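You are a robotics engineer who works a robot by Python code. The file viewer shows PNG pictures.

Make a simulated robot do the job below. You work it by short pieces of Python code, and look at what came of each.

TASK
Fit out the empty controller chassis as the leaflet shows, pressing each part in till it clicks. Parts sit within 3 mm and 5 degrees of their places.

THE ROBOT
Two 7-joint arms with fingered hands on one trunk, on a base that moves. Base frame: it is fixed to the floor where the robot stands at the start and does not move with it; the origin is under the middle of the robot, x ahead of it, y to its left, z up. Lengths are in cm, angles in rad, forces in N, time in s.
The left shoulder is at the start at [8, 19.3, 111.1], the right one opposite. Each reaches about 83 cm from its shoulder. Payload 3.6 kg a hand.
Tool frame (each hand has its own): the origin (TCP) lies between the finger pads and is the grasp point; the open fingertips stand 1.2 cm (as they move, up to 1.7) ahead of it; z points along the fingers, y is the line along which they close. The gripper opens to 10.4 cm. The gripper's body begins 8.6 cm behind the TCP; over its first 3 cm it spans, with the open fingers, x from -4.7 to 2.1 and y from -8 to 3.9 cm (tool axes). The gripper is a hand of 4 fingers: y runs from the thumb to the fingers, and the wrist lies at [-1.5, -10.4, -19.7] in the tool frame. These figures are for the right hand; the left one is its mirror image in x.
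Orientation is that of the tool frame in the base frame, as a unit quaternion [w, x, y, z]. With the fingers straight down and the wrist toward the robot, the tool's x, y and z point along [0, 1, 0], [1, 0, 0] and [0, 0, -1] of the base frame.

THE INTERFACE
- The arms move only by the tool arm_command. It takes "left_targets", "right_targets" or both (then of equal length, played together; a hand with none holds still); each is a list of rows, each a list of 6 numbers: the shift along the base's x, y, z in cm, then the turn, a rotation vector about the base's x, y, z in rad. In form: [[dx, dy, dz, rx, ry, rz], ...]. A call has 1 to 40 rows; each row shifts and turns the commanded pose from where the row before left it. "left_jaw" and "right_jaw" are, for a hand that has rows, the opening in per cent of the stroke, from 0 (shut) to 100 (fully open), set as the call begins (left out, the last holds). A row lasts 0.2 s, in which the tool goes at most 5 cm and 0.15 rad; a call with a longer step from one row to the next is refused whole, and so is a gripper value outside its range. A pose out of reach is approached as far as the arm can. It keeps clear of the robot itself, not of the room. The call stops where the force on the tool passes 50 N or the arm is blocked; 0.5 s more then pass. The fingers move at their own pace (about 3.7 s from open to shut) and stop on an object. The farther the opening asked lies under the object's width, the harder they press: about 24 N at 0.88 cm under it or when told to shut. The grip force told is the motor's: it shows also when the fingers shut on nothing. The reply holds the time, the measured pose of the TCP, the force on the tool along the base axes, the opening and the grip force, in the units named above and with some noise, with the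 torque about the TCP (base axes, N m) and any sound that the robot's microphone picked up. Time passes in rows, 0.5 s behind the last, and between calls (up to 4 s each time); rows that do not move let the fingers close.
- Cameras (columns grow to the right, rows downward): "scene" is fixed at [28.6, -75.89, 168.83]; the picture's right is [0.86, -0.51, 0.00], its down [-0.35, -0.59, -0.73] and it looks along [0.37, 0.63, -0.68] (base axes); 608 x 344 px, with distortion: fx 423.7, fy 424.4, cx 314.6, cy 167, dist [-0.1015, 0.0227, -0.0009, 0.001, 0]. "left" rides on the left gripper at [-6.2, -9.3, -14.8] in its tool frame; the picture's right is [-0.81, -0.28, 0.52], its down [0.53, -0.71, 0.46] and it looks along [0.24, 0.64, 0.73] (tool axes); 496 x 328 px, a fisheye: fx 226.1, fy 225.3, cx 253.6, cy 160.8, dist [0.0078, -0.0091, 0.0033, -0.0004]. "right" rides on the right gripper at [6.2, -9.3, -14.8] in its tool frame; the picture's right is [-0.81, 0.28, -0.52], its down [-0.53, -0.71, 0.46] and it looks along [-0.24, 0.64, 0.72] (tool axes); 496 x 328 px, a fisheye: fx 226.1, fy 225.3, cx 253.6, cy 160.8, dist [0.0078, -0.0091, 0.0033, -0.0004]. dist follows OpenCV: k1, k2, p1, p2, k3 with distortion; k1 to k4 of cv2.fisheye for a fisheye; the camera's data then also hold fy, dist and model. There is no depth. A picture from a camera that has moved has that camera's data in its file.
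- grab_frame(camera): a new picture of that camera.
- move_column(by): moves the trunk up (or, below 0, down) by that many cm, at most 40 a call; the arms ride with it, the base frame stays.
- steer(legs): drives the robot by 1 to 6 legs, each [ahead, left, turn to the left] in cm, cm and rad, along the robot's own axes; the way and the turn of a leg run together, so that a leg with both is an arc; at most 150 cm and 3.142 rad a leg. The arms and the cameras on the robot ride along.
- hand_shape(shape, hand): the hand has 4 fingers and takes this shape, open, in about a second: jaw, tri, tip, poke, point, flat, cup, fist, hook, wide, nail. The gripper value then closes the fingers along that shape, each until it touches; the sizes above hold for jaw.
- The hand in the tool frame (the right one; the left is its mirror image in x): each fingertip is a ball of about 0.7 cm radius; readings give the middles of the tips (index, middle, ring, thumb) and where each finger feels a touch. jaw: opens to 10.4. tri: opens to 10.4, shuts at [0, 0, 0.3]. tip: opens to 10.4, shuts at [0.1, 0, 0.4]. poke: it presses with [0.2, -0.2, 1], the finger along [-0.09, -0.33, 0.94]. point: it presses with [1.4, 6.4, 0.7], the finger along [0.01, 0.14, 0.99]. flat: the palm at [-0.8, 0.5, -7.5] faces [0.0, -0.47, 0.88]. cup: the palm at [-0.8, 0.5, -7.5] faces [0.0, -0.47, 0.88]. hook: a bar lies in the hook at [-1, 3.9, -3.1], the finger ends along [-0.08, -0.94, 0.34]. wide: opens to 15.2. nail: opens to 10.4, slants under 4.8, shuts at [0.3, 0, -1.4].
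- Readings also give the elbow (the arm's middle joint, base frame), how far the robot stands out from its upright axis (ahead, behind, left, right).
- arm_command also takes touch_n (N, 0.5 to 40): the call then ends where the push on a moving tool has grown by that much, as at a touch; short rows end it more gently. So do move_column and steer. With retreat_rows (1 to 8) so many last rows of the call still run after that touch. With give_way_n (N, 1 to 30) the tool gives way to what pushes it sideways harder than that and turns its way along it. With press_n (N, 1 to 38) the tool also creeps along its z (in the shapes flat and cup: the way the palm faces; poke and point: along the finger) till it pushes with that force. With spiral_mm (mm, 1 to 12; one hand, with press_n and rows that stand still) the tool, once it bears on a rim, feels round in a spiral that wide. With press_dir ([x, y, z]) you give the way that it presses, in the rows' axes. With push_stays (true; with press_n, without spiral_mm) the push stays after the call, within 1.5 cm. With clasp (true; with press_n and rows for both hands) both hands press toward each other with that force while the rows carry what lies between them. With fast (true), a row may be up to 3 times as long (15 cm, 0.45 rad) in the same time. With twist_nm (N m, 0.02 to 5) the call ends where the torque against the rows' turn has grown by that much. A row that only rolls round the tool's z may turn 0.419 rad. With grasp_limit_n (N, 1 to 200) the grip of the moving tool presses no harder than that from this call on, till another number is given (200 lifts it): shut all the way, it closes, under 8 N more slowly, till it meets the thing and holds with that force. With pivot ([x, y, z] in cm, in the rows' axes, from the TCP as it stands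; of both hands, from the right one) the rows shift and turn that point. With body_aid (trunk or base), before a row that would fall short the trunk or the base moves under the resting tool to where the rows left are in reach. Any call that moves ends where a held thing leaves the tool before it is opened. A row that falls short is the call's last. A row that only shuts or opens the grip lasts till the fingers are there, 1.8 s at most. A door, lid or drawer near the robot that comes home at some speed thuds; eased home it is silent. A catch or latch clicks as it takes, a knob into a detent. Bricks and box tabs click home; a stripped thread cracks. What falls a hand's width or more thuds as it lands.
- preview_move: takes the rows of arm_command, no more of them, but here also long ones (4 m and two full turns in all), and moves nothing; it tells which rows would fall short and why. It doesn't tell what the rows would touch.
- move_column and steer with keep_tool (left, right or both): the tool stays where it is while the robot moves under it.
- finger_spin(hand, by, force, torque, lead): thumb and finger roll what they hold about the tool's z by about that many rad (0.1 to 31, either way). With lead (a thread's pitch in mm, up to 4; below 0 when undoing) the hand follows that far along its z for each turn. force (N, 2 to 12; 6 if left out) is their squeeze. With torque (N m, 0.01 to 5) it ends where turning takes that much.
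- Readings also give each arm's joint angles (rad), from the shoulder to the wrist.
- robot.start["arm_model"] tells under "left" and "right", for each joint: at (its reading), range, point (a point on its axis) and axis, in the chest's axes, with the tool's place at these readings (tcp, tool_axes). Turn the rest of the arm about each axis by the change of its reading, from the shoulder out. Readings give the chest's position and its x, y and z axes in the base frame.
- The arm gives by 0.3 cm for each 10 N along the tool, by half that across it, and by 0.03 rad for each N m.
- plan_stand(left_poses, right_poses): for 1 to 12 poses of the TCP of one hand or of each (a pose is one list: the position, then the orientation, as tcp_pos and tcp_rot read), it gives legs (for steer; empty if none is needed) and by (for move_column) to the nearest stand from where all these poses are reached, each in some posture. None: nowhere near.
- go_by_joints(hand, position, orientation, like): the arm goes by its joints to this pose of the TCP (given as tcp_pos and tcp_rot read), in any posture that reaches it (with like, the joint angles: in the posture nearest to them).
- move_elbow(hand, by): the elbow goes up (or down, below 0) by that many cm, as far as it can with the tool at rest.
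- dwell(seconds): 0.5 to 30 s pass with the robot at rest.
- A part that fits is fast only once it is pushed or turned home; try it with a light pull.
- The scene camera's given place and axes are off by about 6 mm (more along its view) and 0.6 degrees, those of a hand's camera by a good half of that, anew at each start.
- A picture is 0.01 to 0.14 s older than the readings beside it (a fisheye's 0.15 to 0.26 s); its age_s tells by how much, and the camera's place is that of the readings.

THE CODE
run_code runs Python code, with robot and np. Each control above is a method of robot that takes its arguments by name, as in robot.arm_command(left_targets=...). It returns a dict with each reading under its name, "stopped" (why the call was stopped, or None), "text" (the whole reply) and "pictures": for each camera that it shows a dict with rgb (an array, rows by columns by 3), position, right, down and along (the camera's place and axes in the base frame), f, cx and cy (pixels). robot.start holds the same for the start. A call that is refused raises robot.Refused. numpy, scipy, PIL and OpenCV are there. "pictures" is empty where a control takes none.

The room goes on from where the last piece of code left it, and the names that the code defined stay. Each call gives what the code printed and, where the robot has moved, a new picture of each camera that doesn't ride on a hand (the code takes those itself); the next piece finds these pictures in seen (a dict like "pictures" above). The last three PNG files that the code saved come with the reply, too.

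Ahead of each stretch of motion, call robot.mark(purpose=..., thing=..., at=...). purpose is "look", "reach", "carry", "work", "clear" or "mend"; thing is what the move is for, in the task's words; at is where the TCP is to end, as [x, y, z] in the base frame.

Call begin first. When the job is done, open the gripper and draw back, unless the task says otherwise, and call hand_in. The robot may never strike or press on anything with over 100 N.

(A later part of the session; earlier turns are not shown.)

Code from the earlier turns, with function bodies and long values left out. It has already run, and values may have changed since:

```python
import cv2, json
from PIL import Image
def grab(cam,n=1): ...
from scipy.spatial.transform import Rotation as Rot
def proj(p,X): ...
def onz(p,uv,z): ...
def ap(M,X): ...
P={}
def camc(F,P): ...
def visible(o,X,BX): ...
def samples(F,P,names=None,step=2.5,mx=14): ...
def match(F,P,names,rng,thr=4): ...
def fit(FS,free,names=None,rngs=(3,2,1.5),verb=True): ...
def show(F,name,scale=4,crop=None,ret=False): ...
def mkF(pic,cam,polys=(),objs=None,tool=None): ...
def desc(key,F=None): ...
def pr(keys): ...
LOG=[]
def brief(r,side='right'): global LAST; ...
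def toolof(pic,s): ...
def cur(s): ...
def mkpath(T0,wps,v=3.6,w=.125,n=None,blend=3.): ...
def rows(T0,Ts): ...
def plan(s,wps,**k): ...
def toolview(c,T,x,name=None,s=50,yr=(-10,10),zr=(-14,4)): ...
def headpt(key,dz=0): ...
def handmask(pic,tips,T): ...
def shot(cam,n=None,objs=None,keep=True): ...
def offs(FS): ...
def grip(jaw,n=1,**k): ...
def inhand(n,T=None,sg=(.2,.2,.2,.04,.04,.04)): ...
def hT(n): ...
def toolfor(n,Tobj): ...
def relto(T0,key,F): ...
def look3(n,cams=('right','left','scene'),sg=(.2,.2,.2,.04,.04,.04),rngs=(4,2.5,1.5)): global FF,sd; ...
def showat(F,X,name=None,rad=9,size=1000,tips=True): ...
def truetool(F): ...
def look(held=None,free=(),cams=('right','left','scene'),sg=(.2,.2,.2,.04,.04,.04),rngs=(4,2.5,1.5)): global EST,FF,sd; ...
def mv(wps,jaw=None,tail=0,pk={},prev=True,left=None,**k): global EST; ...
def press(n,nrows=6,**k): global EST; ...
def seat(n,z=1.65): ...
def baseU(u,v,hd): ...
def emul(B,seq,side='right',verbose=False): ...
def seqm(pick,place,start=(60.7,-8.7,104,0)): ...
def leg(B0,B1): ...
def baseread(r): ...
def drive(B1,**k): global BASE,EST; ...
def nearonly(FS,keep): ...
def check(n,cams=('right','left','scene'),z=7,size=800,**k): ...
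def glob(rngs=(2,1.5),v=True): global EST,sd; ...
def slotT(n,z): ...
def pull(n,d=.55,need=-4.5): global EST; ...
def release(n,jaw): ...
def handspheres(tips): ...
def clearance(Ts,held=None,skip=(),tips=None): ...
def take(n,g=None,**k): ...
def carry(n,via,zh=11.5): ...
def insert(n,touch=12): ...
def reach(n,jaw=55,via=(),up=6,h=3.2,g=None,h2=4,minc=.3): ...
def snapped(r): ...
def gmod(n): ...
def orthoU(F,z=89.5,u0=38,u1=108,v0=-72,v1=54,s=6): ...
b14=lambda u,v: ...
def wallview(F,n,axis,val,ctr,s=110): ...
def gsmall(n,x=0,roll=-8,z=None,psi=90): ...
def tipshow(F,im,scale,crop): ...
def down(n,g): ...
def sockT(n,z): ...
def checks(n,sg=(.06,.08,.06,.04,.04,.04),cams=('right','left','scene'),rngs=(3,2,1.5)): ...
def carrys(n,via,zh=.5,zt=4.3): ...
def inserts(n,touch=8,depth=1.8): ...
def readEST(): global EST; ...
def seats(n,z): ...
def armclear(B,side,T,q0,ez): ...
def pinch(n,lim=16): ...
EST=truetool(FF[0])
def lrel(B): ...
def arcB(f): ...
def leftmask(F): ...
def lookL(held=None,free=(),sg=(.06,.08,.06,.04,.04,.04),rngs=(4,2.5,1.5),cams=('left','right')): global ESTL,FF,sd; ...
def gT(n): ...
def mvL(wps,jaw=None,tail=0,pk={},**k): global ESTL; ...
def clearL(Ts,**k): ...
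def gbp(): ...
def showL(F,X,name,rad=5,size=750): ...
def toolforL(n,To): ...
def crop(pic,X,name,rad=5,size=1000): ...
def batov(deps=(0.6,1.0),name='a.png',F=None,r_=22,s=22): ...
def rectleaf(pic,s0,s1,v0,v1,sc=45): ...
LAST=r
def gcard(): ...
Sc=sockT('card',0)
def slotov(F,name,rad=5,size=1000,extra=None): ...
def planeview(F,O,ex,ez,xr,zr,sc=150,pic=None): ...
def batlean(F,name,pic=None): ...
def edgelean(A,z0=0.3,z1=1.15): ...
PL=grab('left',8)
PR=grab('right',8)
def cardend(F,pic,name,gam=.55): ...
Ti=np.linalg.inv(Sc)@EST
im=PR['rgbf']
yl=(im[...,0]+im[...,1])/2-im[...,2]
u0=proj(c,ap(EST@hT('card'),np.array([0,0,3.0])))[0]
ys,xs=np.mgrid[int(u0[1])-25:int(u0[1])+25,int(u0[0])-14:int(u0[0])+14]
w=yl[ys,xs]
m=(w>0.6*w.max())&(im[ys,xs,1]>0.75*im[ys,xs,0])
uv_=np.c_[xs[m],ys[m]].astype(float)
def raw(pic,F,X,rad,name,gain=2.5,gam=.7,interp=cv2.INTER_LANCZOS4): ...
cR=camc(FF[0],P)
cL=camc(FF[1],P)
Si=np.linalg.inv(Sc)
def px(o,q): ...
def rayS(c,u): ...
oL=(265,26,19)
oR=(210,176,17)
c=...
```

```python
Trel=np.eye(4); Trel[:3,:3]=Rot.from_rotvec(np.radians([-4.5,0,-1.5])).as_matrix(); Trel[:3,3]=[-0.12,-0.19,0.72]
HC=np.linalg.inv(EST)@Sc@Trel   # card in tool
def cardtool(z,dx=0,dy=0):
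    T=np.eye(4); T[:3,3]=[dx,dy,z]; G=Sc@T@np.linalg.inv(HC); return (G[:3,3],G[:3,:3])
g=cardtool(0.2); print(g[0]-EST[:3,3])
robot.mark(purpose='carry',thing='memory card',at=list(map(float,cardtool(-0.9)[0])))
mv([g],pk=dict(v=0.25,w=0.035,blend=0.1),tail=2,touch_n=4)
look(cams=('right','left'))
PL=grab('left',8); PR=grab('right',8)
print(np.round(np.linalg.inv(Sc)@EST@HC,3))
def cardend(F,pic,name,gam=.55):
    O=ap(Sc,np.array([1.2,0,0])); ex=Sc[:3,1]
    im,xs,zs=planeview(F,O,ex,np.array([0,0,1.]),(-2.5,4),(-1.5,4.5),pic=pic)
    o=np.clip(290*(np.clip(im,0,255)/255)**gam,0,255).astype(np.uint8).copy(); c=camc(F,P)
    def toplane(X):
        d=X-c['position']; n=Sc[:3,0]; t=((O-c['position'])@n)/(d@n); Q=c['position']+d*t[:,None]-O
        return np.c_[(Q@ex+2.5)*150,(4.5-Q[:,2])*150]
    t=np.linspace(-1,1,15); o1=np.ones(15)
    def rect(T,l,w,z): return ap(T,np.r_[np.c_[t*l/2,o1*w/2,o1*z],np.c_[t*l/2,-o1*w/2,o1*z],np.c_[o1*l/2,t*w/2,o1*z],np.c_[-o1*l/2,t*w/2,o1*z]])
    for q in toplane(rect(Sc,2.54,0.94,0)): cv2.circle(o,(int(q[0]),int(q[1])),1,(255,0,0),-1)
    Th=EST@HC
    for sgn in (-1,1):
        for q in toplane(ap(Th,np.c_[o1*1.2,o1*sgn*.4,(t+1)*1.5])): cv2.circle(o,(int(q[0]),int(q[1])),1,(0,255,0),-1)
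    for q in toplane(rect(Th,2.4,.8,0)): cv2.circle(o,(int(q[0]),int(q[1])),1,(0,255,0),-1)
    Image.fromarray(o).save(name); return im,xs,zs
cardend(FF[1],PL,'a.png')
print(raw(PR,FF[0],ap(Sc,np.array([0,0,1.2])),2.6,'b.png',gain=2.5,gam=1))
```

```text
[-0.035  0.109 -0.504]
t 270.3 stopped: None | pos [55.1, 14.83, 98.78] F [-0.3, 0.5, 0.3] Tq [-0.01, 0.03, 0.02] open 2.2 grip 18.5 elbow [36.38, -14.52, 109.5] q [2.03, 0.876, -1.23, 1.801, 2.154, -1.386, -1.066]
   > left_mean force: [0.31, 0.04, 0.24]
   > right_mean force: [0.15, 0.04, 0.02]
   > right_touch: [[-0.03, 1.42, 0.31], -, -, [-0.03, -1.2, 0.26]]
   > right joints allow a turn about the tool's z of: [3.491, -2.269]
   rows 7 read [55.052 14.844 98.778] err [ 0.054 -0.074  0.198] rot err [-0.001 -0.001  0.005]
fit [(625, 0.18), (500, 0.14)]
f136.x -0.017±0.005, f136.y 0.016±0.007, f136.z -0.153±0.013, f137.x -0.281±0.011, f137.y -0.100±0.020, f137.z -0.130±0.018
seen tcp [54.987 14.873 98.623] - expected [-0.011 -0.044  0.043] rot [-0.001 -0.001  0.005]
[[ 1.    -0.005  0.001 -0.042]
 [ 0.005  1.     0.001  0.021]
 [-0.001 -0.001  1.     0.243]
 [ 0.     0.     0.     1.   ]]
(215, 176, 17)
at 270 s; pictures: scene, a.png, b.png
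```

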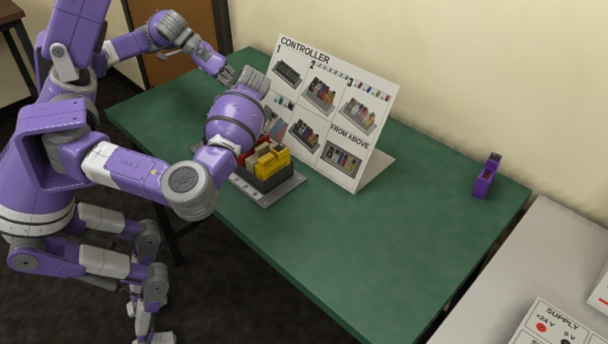

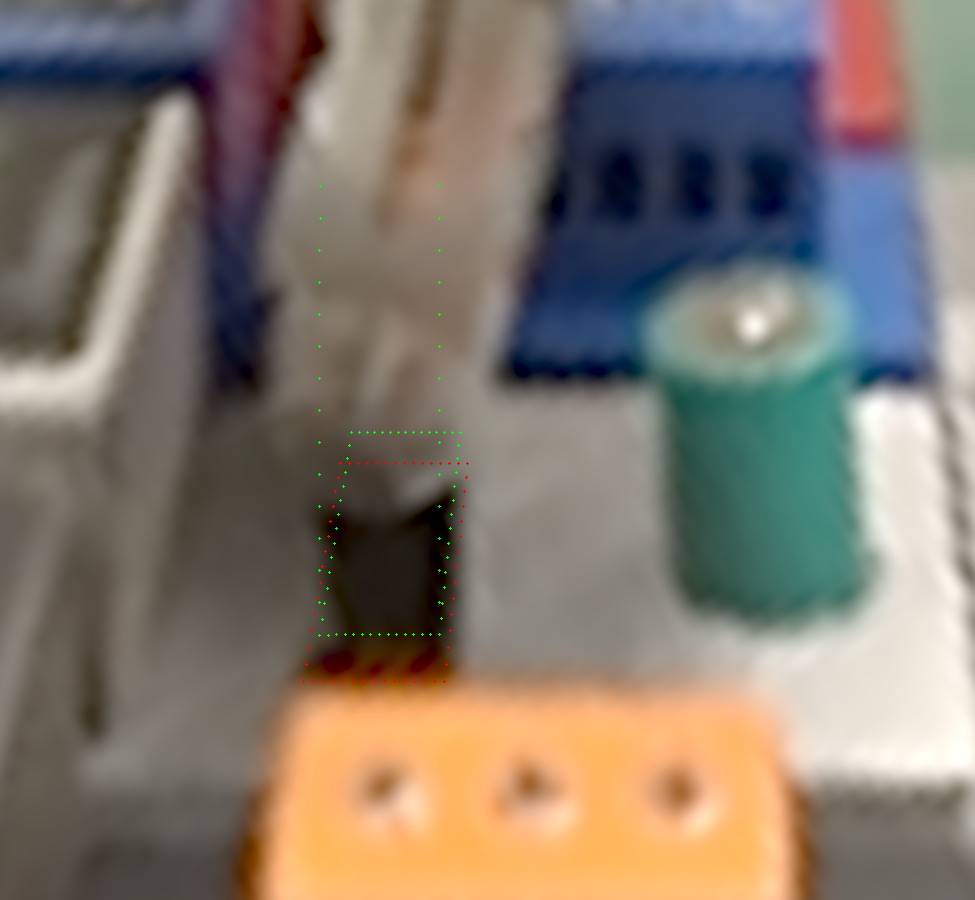

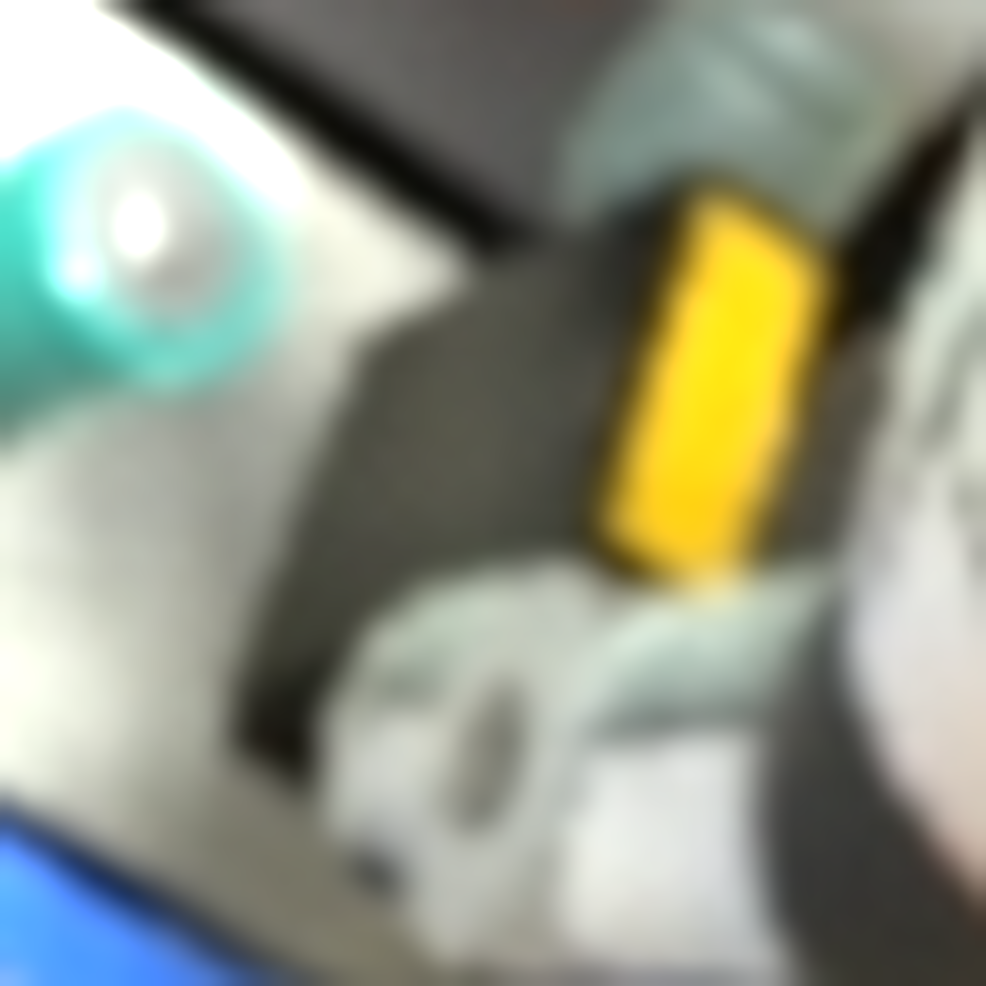

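```python
robot.mark(purpose='work',thing='memory card',at=list(map(float,cardtool(-0.9)[0])))
p0_=EST[:3,3].copy()
r=mv([(p0_+[0,0.02,-2.0],None)],pk=dict(v=0.2,blend=0.1),touch_n=10)
print(LAST['right_fingertips'])
readEST(); look(cams=('right','left'))
PL=grab('left',6); PR=grab('right',6)
print(np.round(np.linalg.inv(Sc)@EST@HC,3))
cardend(FF[1],PL,'a.png')
print(raw(PR,FF[0],ap(Sc,np.array([0,0,1.2])),3.6,'b.png',gain=2.0,gam=1))
```

```text
t 272.1 stopped: stopped in row 6 (right hand): the force on the tool changed by as much as was asked; the commanded pose now lies on the row's line, as far along as the tool got | pos [55.25, 14.83, 98.61] F [0.7, 0.4, 2.9] Tq [-0.04, -0.03, -0.03] open 2.22 grip 18.0 elbow [36.53, -14.71, 109.48] q [2.025, 0.874, -1.227, 1.801, 2.149, -1.384, -1.065]
   > right_touch: [[0.11, 1.37, 0.27], -, -, [-0.03, -1.22, 0.25]]
   > right joints allow a turn about the tool's z of: [3.491, -2.269]
   > stopped in row 6 (right hand): the force on the tool changed by as much as was asked; the commanded pose now lies on the row's line, as far along as the tool got
   rows 13 read [55.129 14.881 98.629] err [ 0.142 -0.013  2.006] rot err [ 0.001 -0.001 -0.001]
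[[0.09, 1.75, 0.35], [-0.87, -0.2, -5.87], [-2.65, -0.42, -6.56], [0.03, -1.73, 0.2]]
fit [(617, 0.2), (490, 0.14)]
f138.x 0.033±0.005, f138.y 0.023±0.007, f138.z -0.160±0.013, f139.x -0.252±0.011, f139.y -0.084±0.020, f139.z -0.153±0.018
seen tcp [55.041 14.954 98.489] - expected [-0.088  0.074 -0.14 ] rot [0. 0. 0.]
[[ 1.    -0.004  0.001  0.021]
 [ 0.004  1.     0.002 -0.057]
 [-0.001 -0.002  1.     0.108]
 [ 0.     0.     0.     1.   ]]
(203, 164, 12)
at 272 s; pictures: scene, a.png, b.png
```

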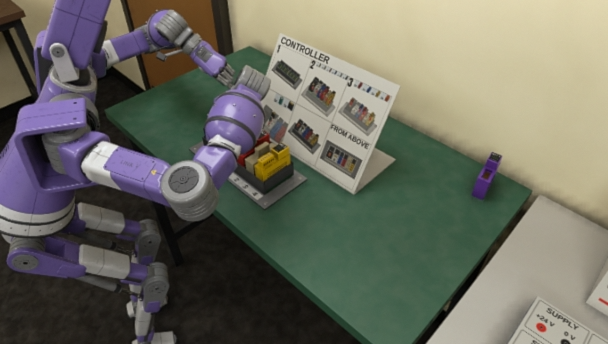

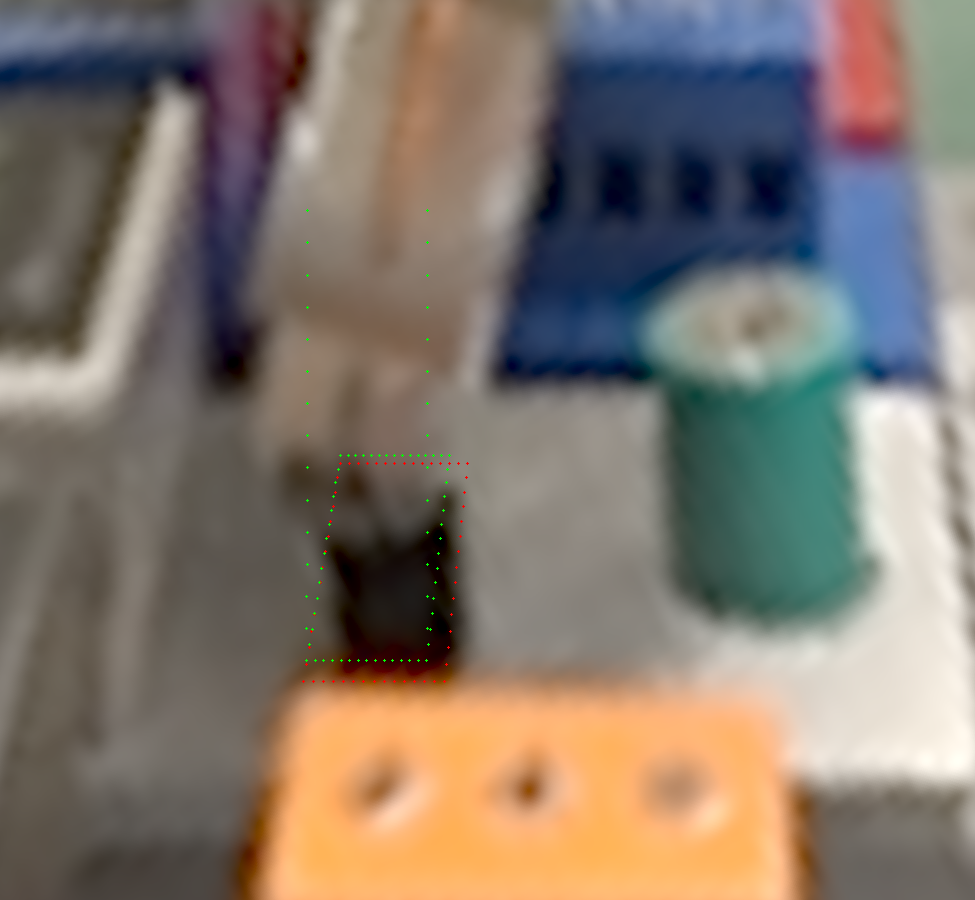

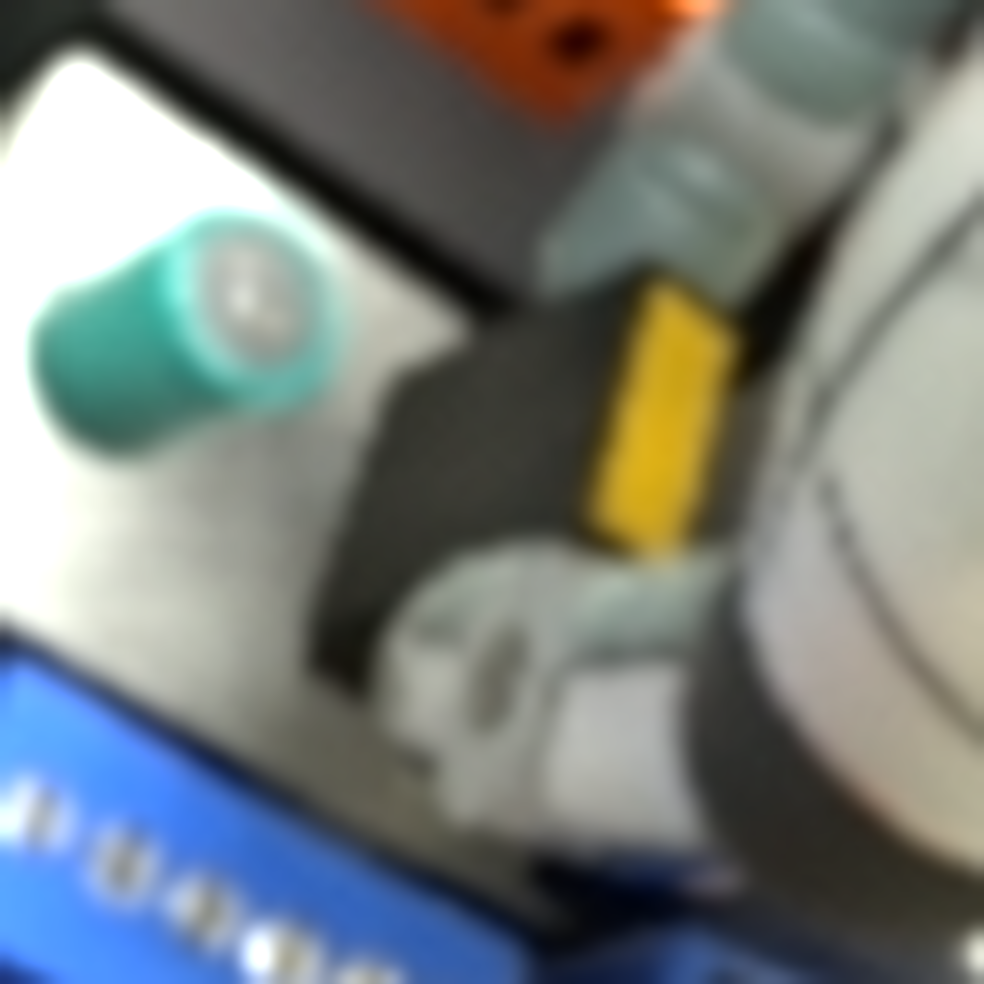

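```python
def topview(F,pic,name,z=0,gain=2.2,sc=150):
    im,xs,zs=planeview(F,ap(Sc,np.array([0,0,z])),-Sc[:3,1],Sc[:3,0],(-2.5,3.5),(-2.5,4.5),sc=sc,pic=pic)  # right = +u, up = +v
    o=np.clip(im*gain,0,255).astype(np.uint8).copy()
    for a in np.arange(-1.27,1.28,.127):
        for b in (-.47,.47): cv2.circle(o,(int((b+2.5)*sc),int((4.5-a)*sc)),1,(255,0,0),-1)
    for b in np.arange(-.47,.48,.094):
        for a in (-1.27,1.27): cv2.circle(o,(int((b+2.5)*sc),int((4.5-a)*sc)),1,(255,0,0),-1)
    Image.fromarray(o).save(name); return im,xs,zs
im,xs,zs=topview(FF[0],PR,'a.png')
g_=(im.mean(2)/255)**2.2
for v_ in (-1.0,-0.6,-0.2,0.2,0.6,0.9):
    row=g_[np.argmin(abs(zs-v_))]; a=row[np.argmin(abs(xs+.95))]; b=row[np.argmin(abs(xs+.1))]
    m=(xs>-.95)&(xs<-.1); print(v_, 'front edge u', xs[m][np.argmin(abs(row[m]-(a+b)/2))].round(2), 'gamma', xs[m][np.argmin(abs(row[m]**(1/2.2)-(a**(1/2.2)+b**(1/2.2))/2))].round(2))
print(np.round(np.linalg.inv(Sc)@EST@hT('card'),3))
print(raw(PL,FF[1],ap(Sc,np.array([1,0,1.2])),3.2,'b.png',gain=1.8))
```

```text
-1.0 front edge u -0.66 gamma -0.59
-0.6 front edge u -0.66 gamma -0.61
-0.2 front edge u -0.66 gamma -0.63
0.2 front edge u -0.66 gamma -0.63
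0.6 front edge u -0.66 gamma -0.63
0.9 front edge u -0.65 gamma -0.61
[[ 1.    -0.021 -0.005  0.129]
 [ 0.021  0.998 -0.063  0.104]
 [ 0.006  0.063  0.998 -0.186]
 [ 0.     0.     0.     1.   ]]
(265, 27, 19)
at 272 s; pictures: a.png, b.png
```

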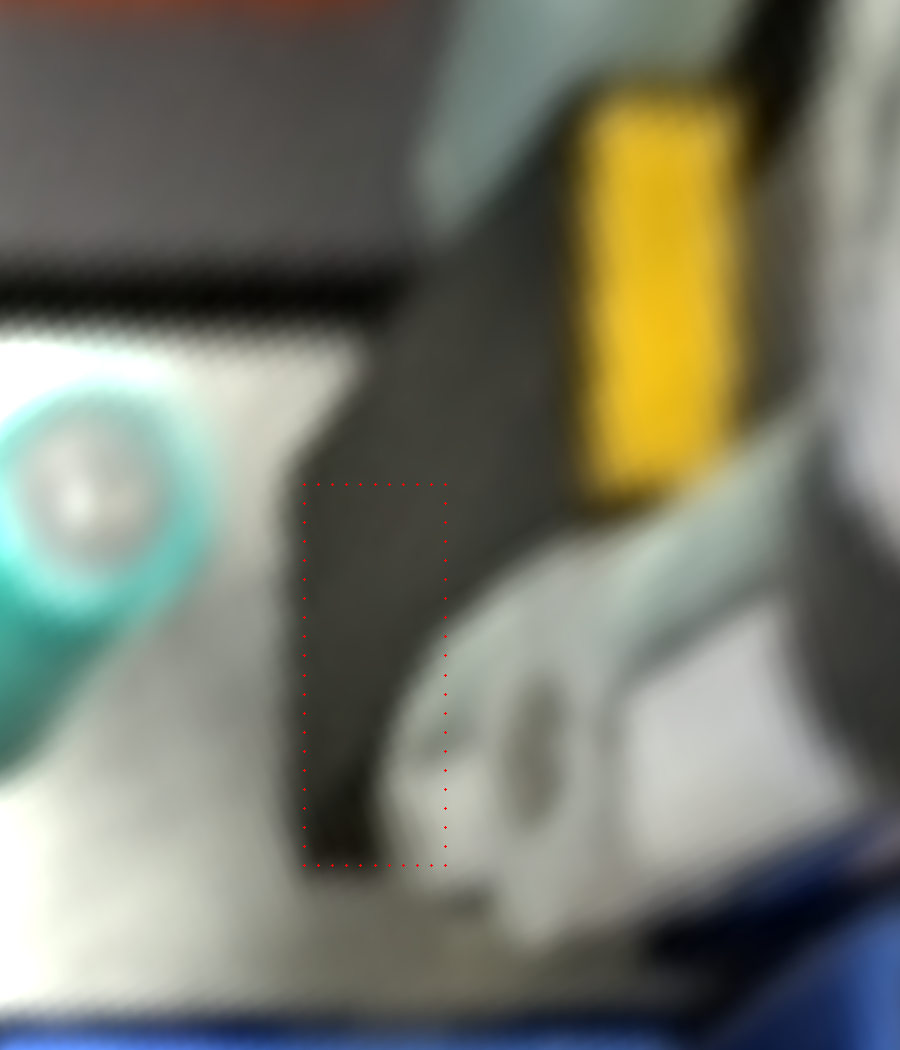

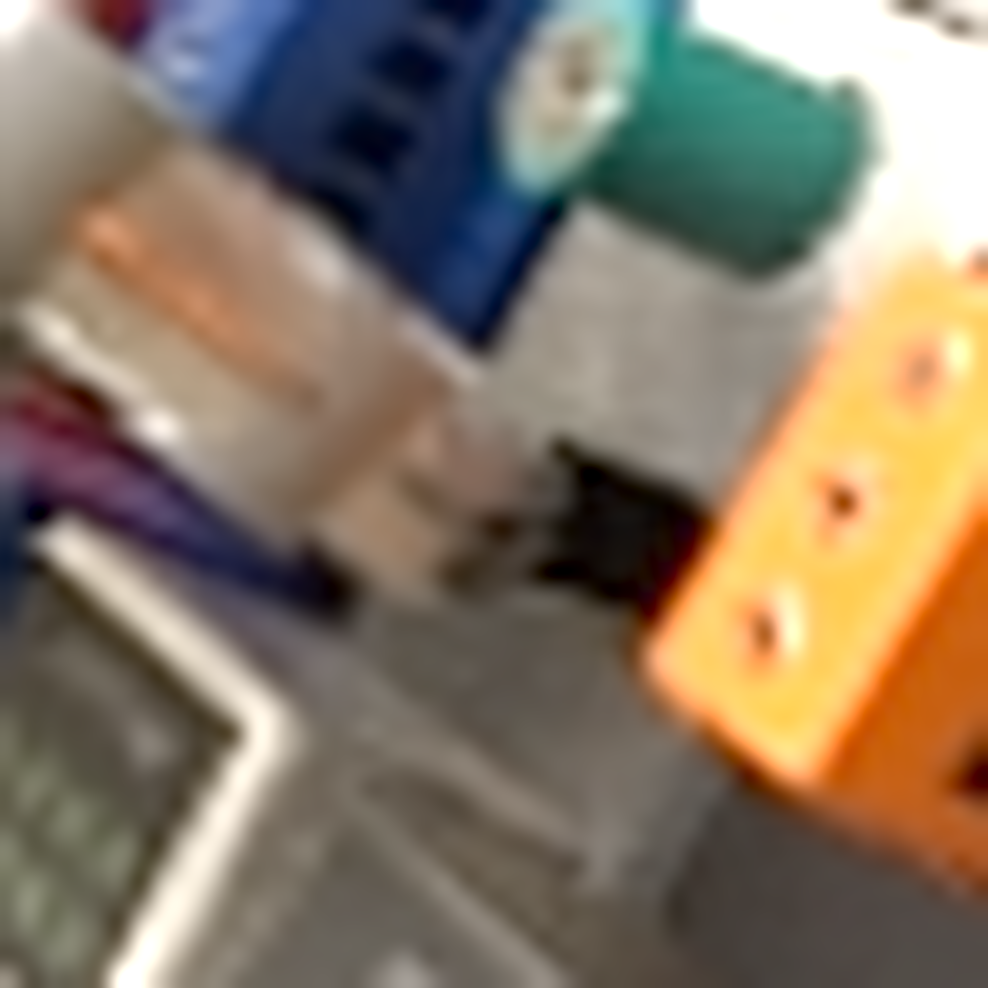

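```python
cR=camc(FF[0],P); o=ap(np.linalg.inv(Sc),np.array(cR['position'])); print(o)
def at(u_,v_,z): 
    p=np.array([v_,-u_,0]); return (p+(o-p)*z/o[2]).round(2)
for z in (2.8,2.9,3.0,3.1):
    print(z,'label corners',at(1.33,3.85,z),at(2.47,3.85,z),at(1.42,1.15,z),'centre',at(1.92,2.5,z))
print('bottom corner',at(-.62,1.38,0.05))
Ti=np.linalg.inv(Sc)@EST
for i in (0,3): print('tip',np.round(ap(Ti,np.array(LAST['right_fingertips'][i])),2),'touch',np.round(ap(Ti,np.array(LAST['right_touch'][i])),2))
```

```text
[-10.702   7.868  15.783]
2.8 label corners [1.27 0.3  2.8 ] [ 1.27 -0.64  2.8 ] [-0.95  0.23  2.8 ] centre [ 0.16 -0.18  2.8 ]
2.9 label corners [1.18 0.36 2.9 ] [ 1.18 -0.57  2.9 ] [-1.03  0.29  2.9 ] centre [ 0.07 -0.12  2.9 ]
3.0 label corners [1.08 0.42 3.  ] [ 1.08 -0.51  3.  ] [-1.1   0.35  3.  ] centre [-0.01 -0.06  3.  ]
3.1 label corners [0.99 0.48 3.1 ] [ 0.99 -0.44  3.1 ] [-1.18  0.4   3.1 ] centre [-0.09  0.    3.1 ]
bottom corner [1.34 0.64 0.05]
tip [1.7  0.11 2.27] touch [1.31 0.14 2.31]
tip [-1.78  0.07  2.13] touch [-1.27  0.01  2.13]
at 272 s; pictures: none, as the robot has not moved
```

```python
Trel=np.eye(4); Trel[:3,:3]=Rot.from_rotvec(np.radians([5.0,-1.2,1.0])).as_matrix(); Trel[:3,3]=[0.09,0.24,0.02]
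HC=np.linalg.inv(EST)@Sc@Trel
g=cardtool(0.3); print(g[0]-EST[:3,3])
robot.mark(purpose='mend',thing='memory card',at=list(map(float,cardtool(-0.9)[0])))
mv([(EST[:3,3]+[0,0,0.28],None),g],pk=dict(v=0.25,w=0.035,blend=0.05),tail=2)
look(cams=('right','left'))
PL=grab('left',6); PR=grab('right',6)
print(np.round(np.linalg.inv(Sc)@EST@HC,3))
def frontedge():
    im,xs,zs=topview(FF[0],PR,'a.png')
    g_=(im.mean(2)/255)
    out=[]
    for v_ in (-0.6,-0.2,0.2,0.6,0.9):
        row=g_[np.argmin(abs(zs-v_))]; a=row[np.argmin(abs(xs+.95))]; b=row[np.argmin(abs(xs-.1))]
        m=(xs>-.95)&(xs<0); out.append(xs[m][np.argmin(abs(row[m]-(a+b)/2))].round(2))
    print('front edge',np.array(out))
frontedge(); cardend(FF[1],PL,'b.png');
```

```text
[ 0.033 -0.032  0.289]
t 273.7 stopped: None | pos [55.23, 14.92, 98.8] F [0.6, -0.5, -0.7] Tq [0.02, -0.01, 0.01] open 2.22 grip 17.9 elbow [35.45, -15.28, 109.58] q [2.016, 0.92, -1.206, 1.885, 2.094, -1.318, -1.061]
   > left_mean force: [0.19, -0.14, -0.2]
   > right_mean force: [0.17, -0.24, 0.32]
   > right_touch: [[-0.01, 1.39, 0.26], -, -, [-0.02, -1.18, 0.31]]
   > right joints allow a turn about the tool's z of: [3.316, -2.443]
   rows 8 read [55.129 14.89  98.787] err [ 0.055 -0.033  0.009] rot err [-0.001 -0.001 -0.003]
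fit [(666, 0.19), (505, 0.15)]
f140.x 0.025±0.006, f140.y 0.083±0.008, f140.z -0.086±0.013, f141.x -0.264±0.011, f141.y -0.100±0.020, f141.z -0.138±0.018
seen tcp [55.053 14.942 98.688] - expected [-0.021  0.02  -0.09 ] rot [-0.001 -0.001 -0.003]
[[ 1.     0.003  0.001  0.022]
 [-0.003  1.     0.001  0.013]
 [-0.001 -0.001  1.     0.21 ]
 [ 0.     0.     0.     1.   ]]
front edge [-0.53 -0.57 -0.64 -0.6  -0.59]
at 274 s; pictures: scene, a.png, b.png
```

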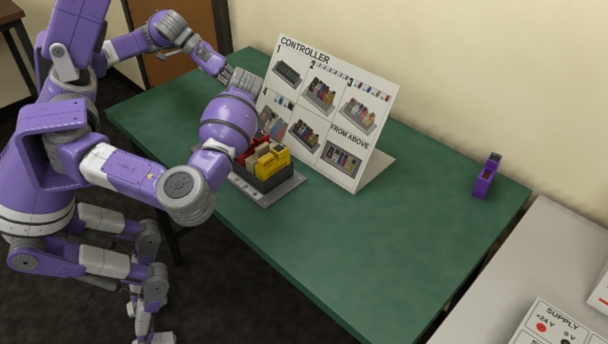

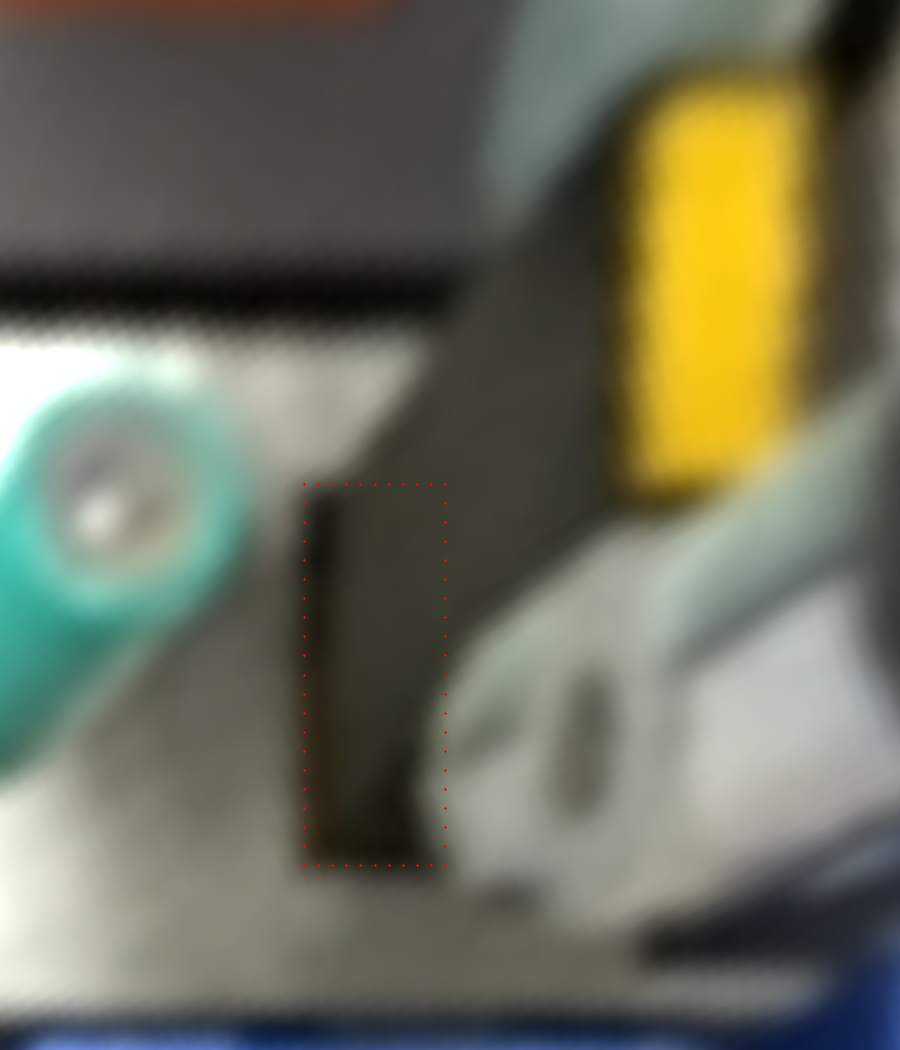

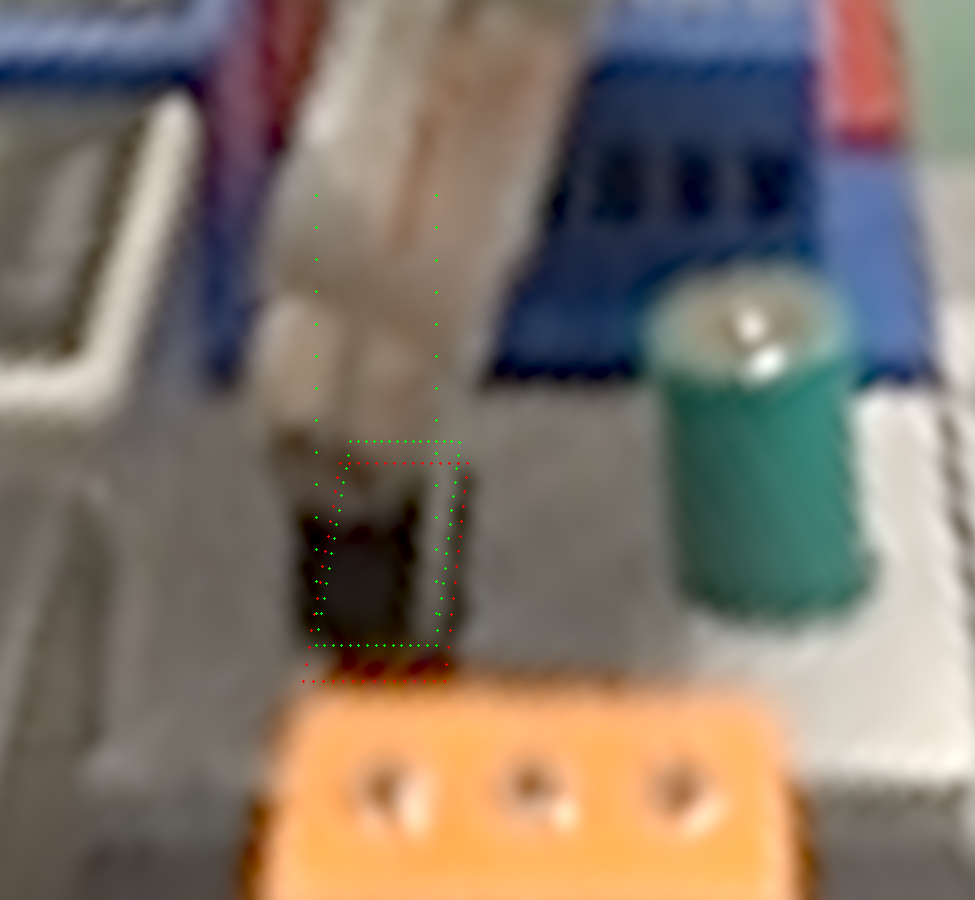

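```python
robot.mark(purpose='work',thing='memory card',at=list(map(float,cardtool(-0.9)[0])))
p0_=EST[:3,3]+Sc[:3,:3]@np.array([0.01,0.09,0])
r=mv([(p0_+[0,0,-0.05],None),(p0_+[0,0,-2.1],None)],pk=dict(v=0.2,blend=0.02),touch_n=10)
print(LAST['right_fingertips'])
readEST(); look(cams=('right','left'))
PL=grab('left',6); PR=grab('right',6)
print(np.round(np.linalg.inv(Sc)@EST@HC,3))
frontedge(); cardend(FF[1],PL,'b.png');
```

```text
t 276.6 stopped: stopped in row 12 (right hand): the force on the tool changed by as much as was asked; the commanded pose now lies on the row's line, as far along as the tool got | pos [55.0, 14.93, 97.75] F [1.4, 0.9, 2.5] Tq [0.0, 0.02, 0.0] open 2.22 grip 18.1 elbow [35.01, -15.54, 109.22] q [1.986, 0.932, -1.204, 1.902, 2.075, -1.299, -1.073]
   > right_touch: [[-0.02, 1.42, 0.23], -, -, [-0.05, -1.17, 0.34]]
   > right joints allow a turn about the tool's z of: [3.316, -2.443]
   > heard: snap
   > stopped in row 12 (right hand): the force on the tool changed by as much as was asked; the commanded pose now lies on the row's line, as far along as the tool got
   rows 14 read [54.972 14.908 97.745] err [ 0.009 -0.019  1.157] rot err [ 0.    -0.007 -0.   ]
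[[0.09, 1.75, 0.35], [-0.87, -0.2, -5.87], [-2.65, -0.42, -6.56], [0.03, -1.73, 0.2]]
fit [(632, 0.18), (453, 0.15)]
f142.x -0.026±0.006, f142.y 0.001±0.008, f142.z -0.127±0.013, f143.x -0.249±0.011, f143.y -0.093±0.021, f143.z -0.160±0.019
seen tcp [54.918 14.887 97.613] - expected [-0.054 -0.021 -0.132] rot [ 0.  0. -0.]
[[ 1.     0.003  0.003  0.004]
 [-0.003  1.     0.008  0.141]
 [-0.003 -0.008  1.    -0.865]
 [ 0.     0.     0.     1.   ]]
front edge [-0.02 -0.55 -0.63 -0.55 -0.78]
at 277 s; pictures: scene, a.png, b.png
```

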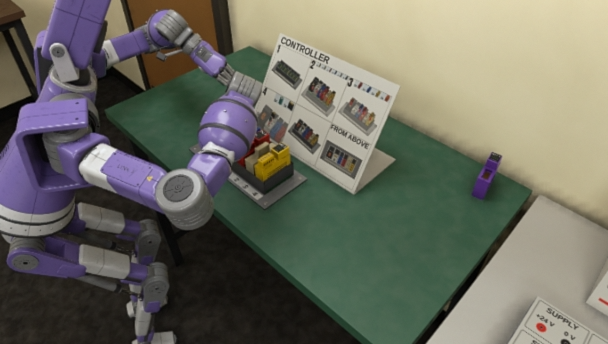

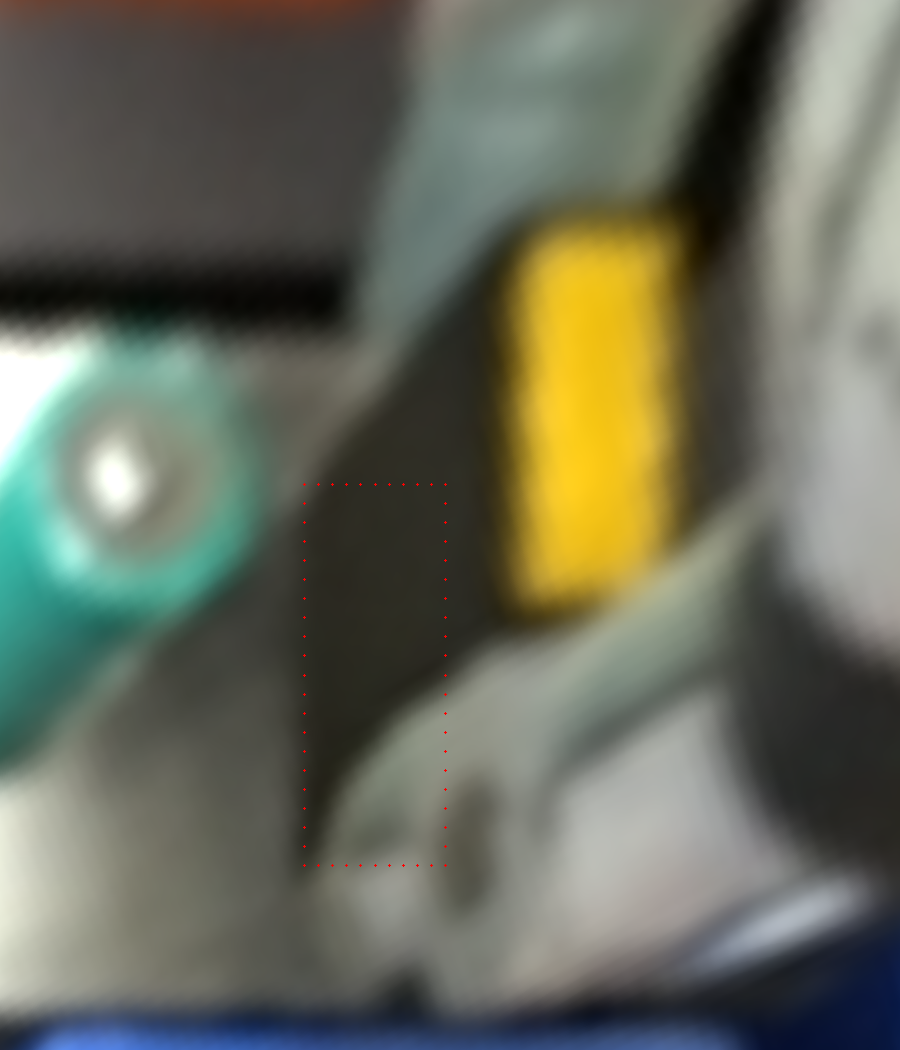

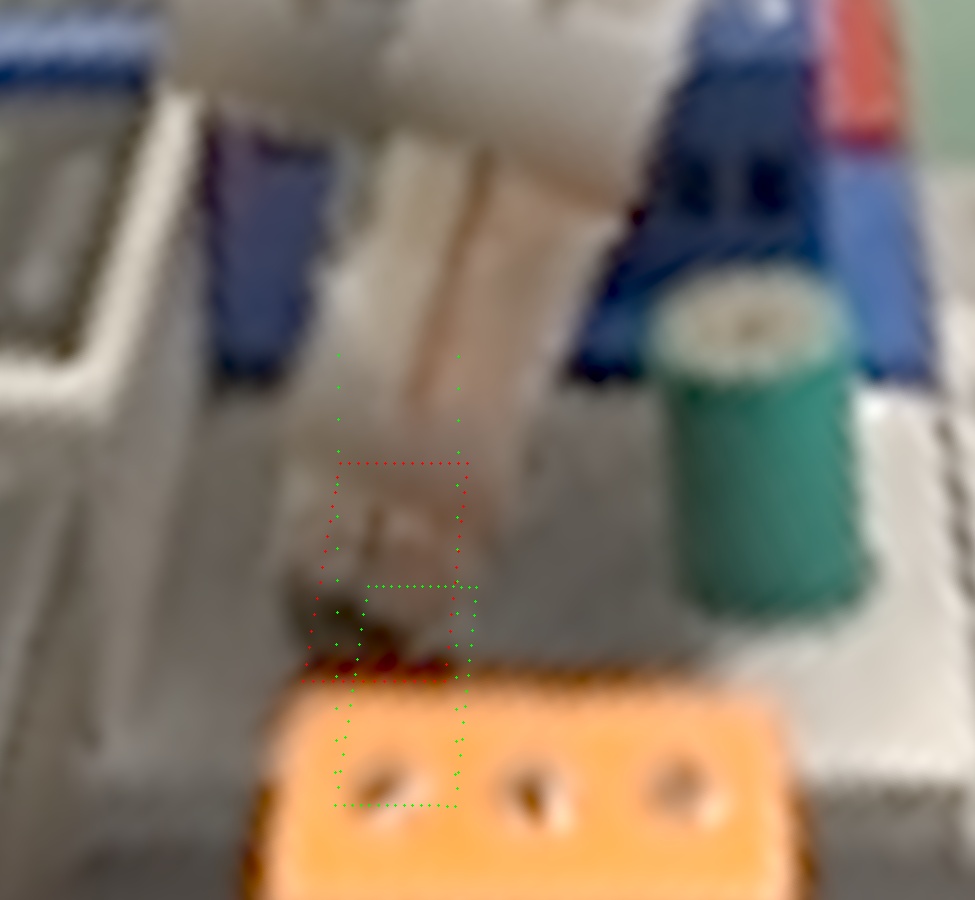

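```python
robot.mark(purpose='work',thing='memory card',at=list(map(float,EST[:3,3]+[0,0,0.2])))
d=Sc[:3,:3]@np.array([0,-0.06,0])
r=robot.arm_command(right_targets=[[float(d[0]),float(d[1]),0.24,0,0,0],[0,0,0.22,0,0,0],[0]*6,[0]*6])
LAST=r; LOG.append(r); brief(r,'right'); print(r['right_fingertips'])
readEST(); look(cams=('right','left'))
PL=grab('left',6); PR=grab('right',6)
print(np.round(np.linalg.inv(Sc)@EST@HC,3))
Sb=Sc.copy(); Sb[:3,3]=sockT('bat',0)[:3,3]
def topat(F,pic,S,z,name,kind,sc=200,gain=1.6):
    im,xs,zs=planeview(F,ap(S,np.array([0,0,z])),-S[:3,1],S[:3,0],(-2.5,2.5),(-2.5,2.5),sc=sc,pic=pic)
    o=np.clip(im*gain,0,255).astype(np.uint8).copy()
    c=camc(F,P); oc=ap(np.linalg.inv(S),np.array(c['position']))
    def dot(p,col):
        p=np.array(p,float); q=p+(oc-p)*(z-p[2])/(oc[2]-p[2]); cv2.circle(o,(int((-q[1]+2.5)*sc),int((2.5-q[0])*sc)),2,col,-1)
    if kind=='bat':
        for a in np.linspace(0,6.28,40): dot([.7*np.cos(a),.7*np.sin(a),z],(255,0,255)); dot([.76*np.cos(a),.76*np.sin(a),0],(255,0,0))
    else:
        for zz,col,e in ((z,(255,0,255),0),(0,(255,0,0),.06)):
            for a in np.linspace(-1,1,20):
                for b in (-1,1): dot([a*(1.2+e),b*(.4+e),zz],col); dot([b*(1.2+e),a*(.4+e),zz],col)
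    dot([0,0,z],(255,0,255))
    Image.fromarray(o).save(name); return im,xs,zs
topat(FF[0],PR,Sb,1.68,'a.png','bat'); topat(FF[0],PR,Sc,2.13,'b.png','card'); topat(FF[1],PL,Sb,1.68,'c.png','bat');
```

```text
t 277.4 stopped: None | pos [55.1, 14.81, 97.99] F [0.6, 0.3, -5.3] Tq [-0.02, -0.01, 0.03] open 2.19 grip 18.0 elbow [34.78, -15.76, 108.9] q [1.99, 0.927, -1.203, 1.897, 2.077, -1.306, -1.072]
   > left_mean force: [-0.25, 0.19, 0.04]
   > right_mean force: [0.37, 0.35, -5.13]
   > right_touch: [[0.04, 1.41, 0.23], -, -, [0.01, -1.21, 0.33]]
   > right joints allow a turn about the tool's z of: [3.316, -2.443]
[[0.09, 1.75, 0.35], [-0.87, -0.2, -5.87], [-2.65, -0.42, -6.56], [0.08, -1.76, 0.31]]
fit [(636, 0.18), (451, 0.15)]
f144.x 0.057±0.006, f144.y -0.079±0.008, f144.z -0.123±0.013, f145.x -0.267±0.011, f145.y -0.087±0.021, f145.z -0.139±0.019
seen tcp [54.945 14.896 97.742] - expected [-0.049  0.003 -0.185] rot [0. 0. 0.]
[[ 1.    -0.     0.003  0.003]
 [ 0.     1.     0.002  0.125]
 [-0.003 -0.002  1.    -0.736]
 [ 0.     0.     0.     1.   ]]
at 277 s; pictures: scene, a.png, b.png, c.png
```

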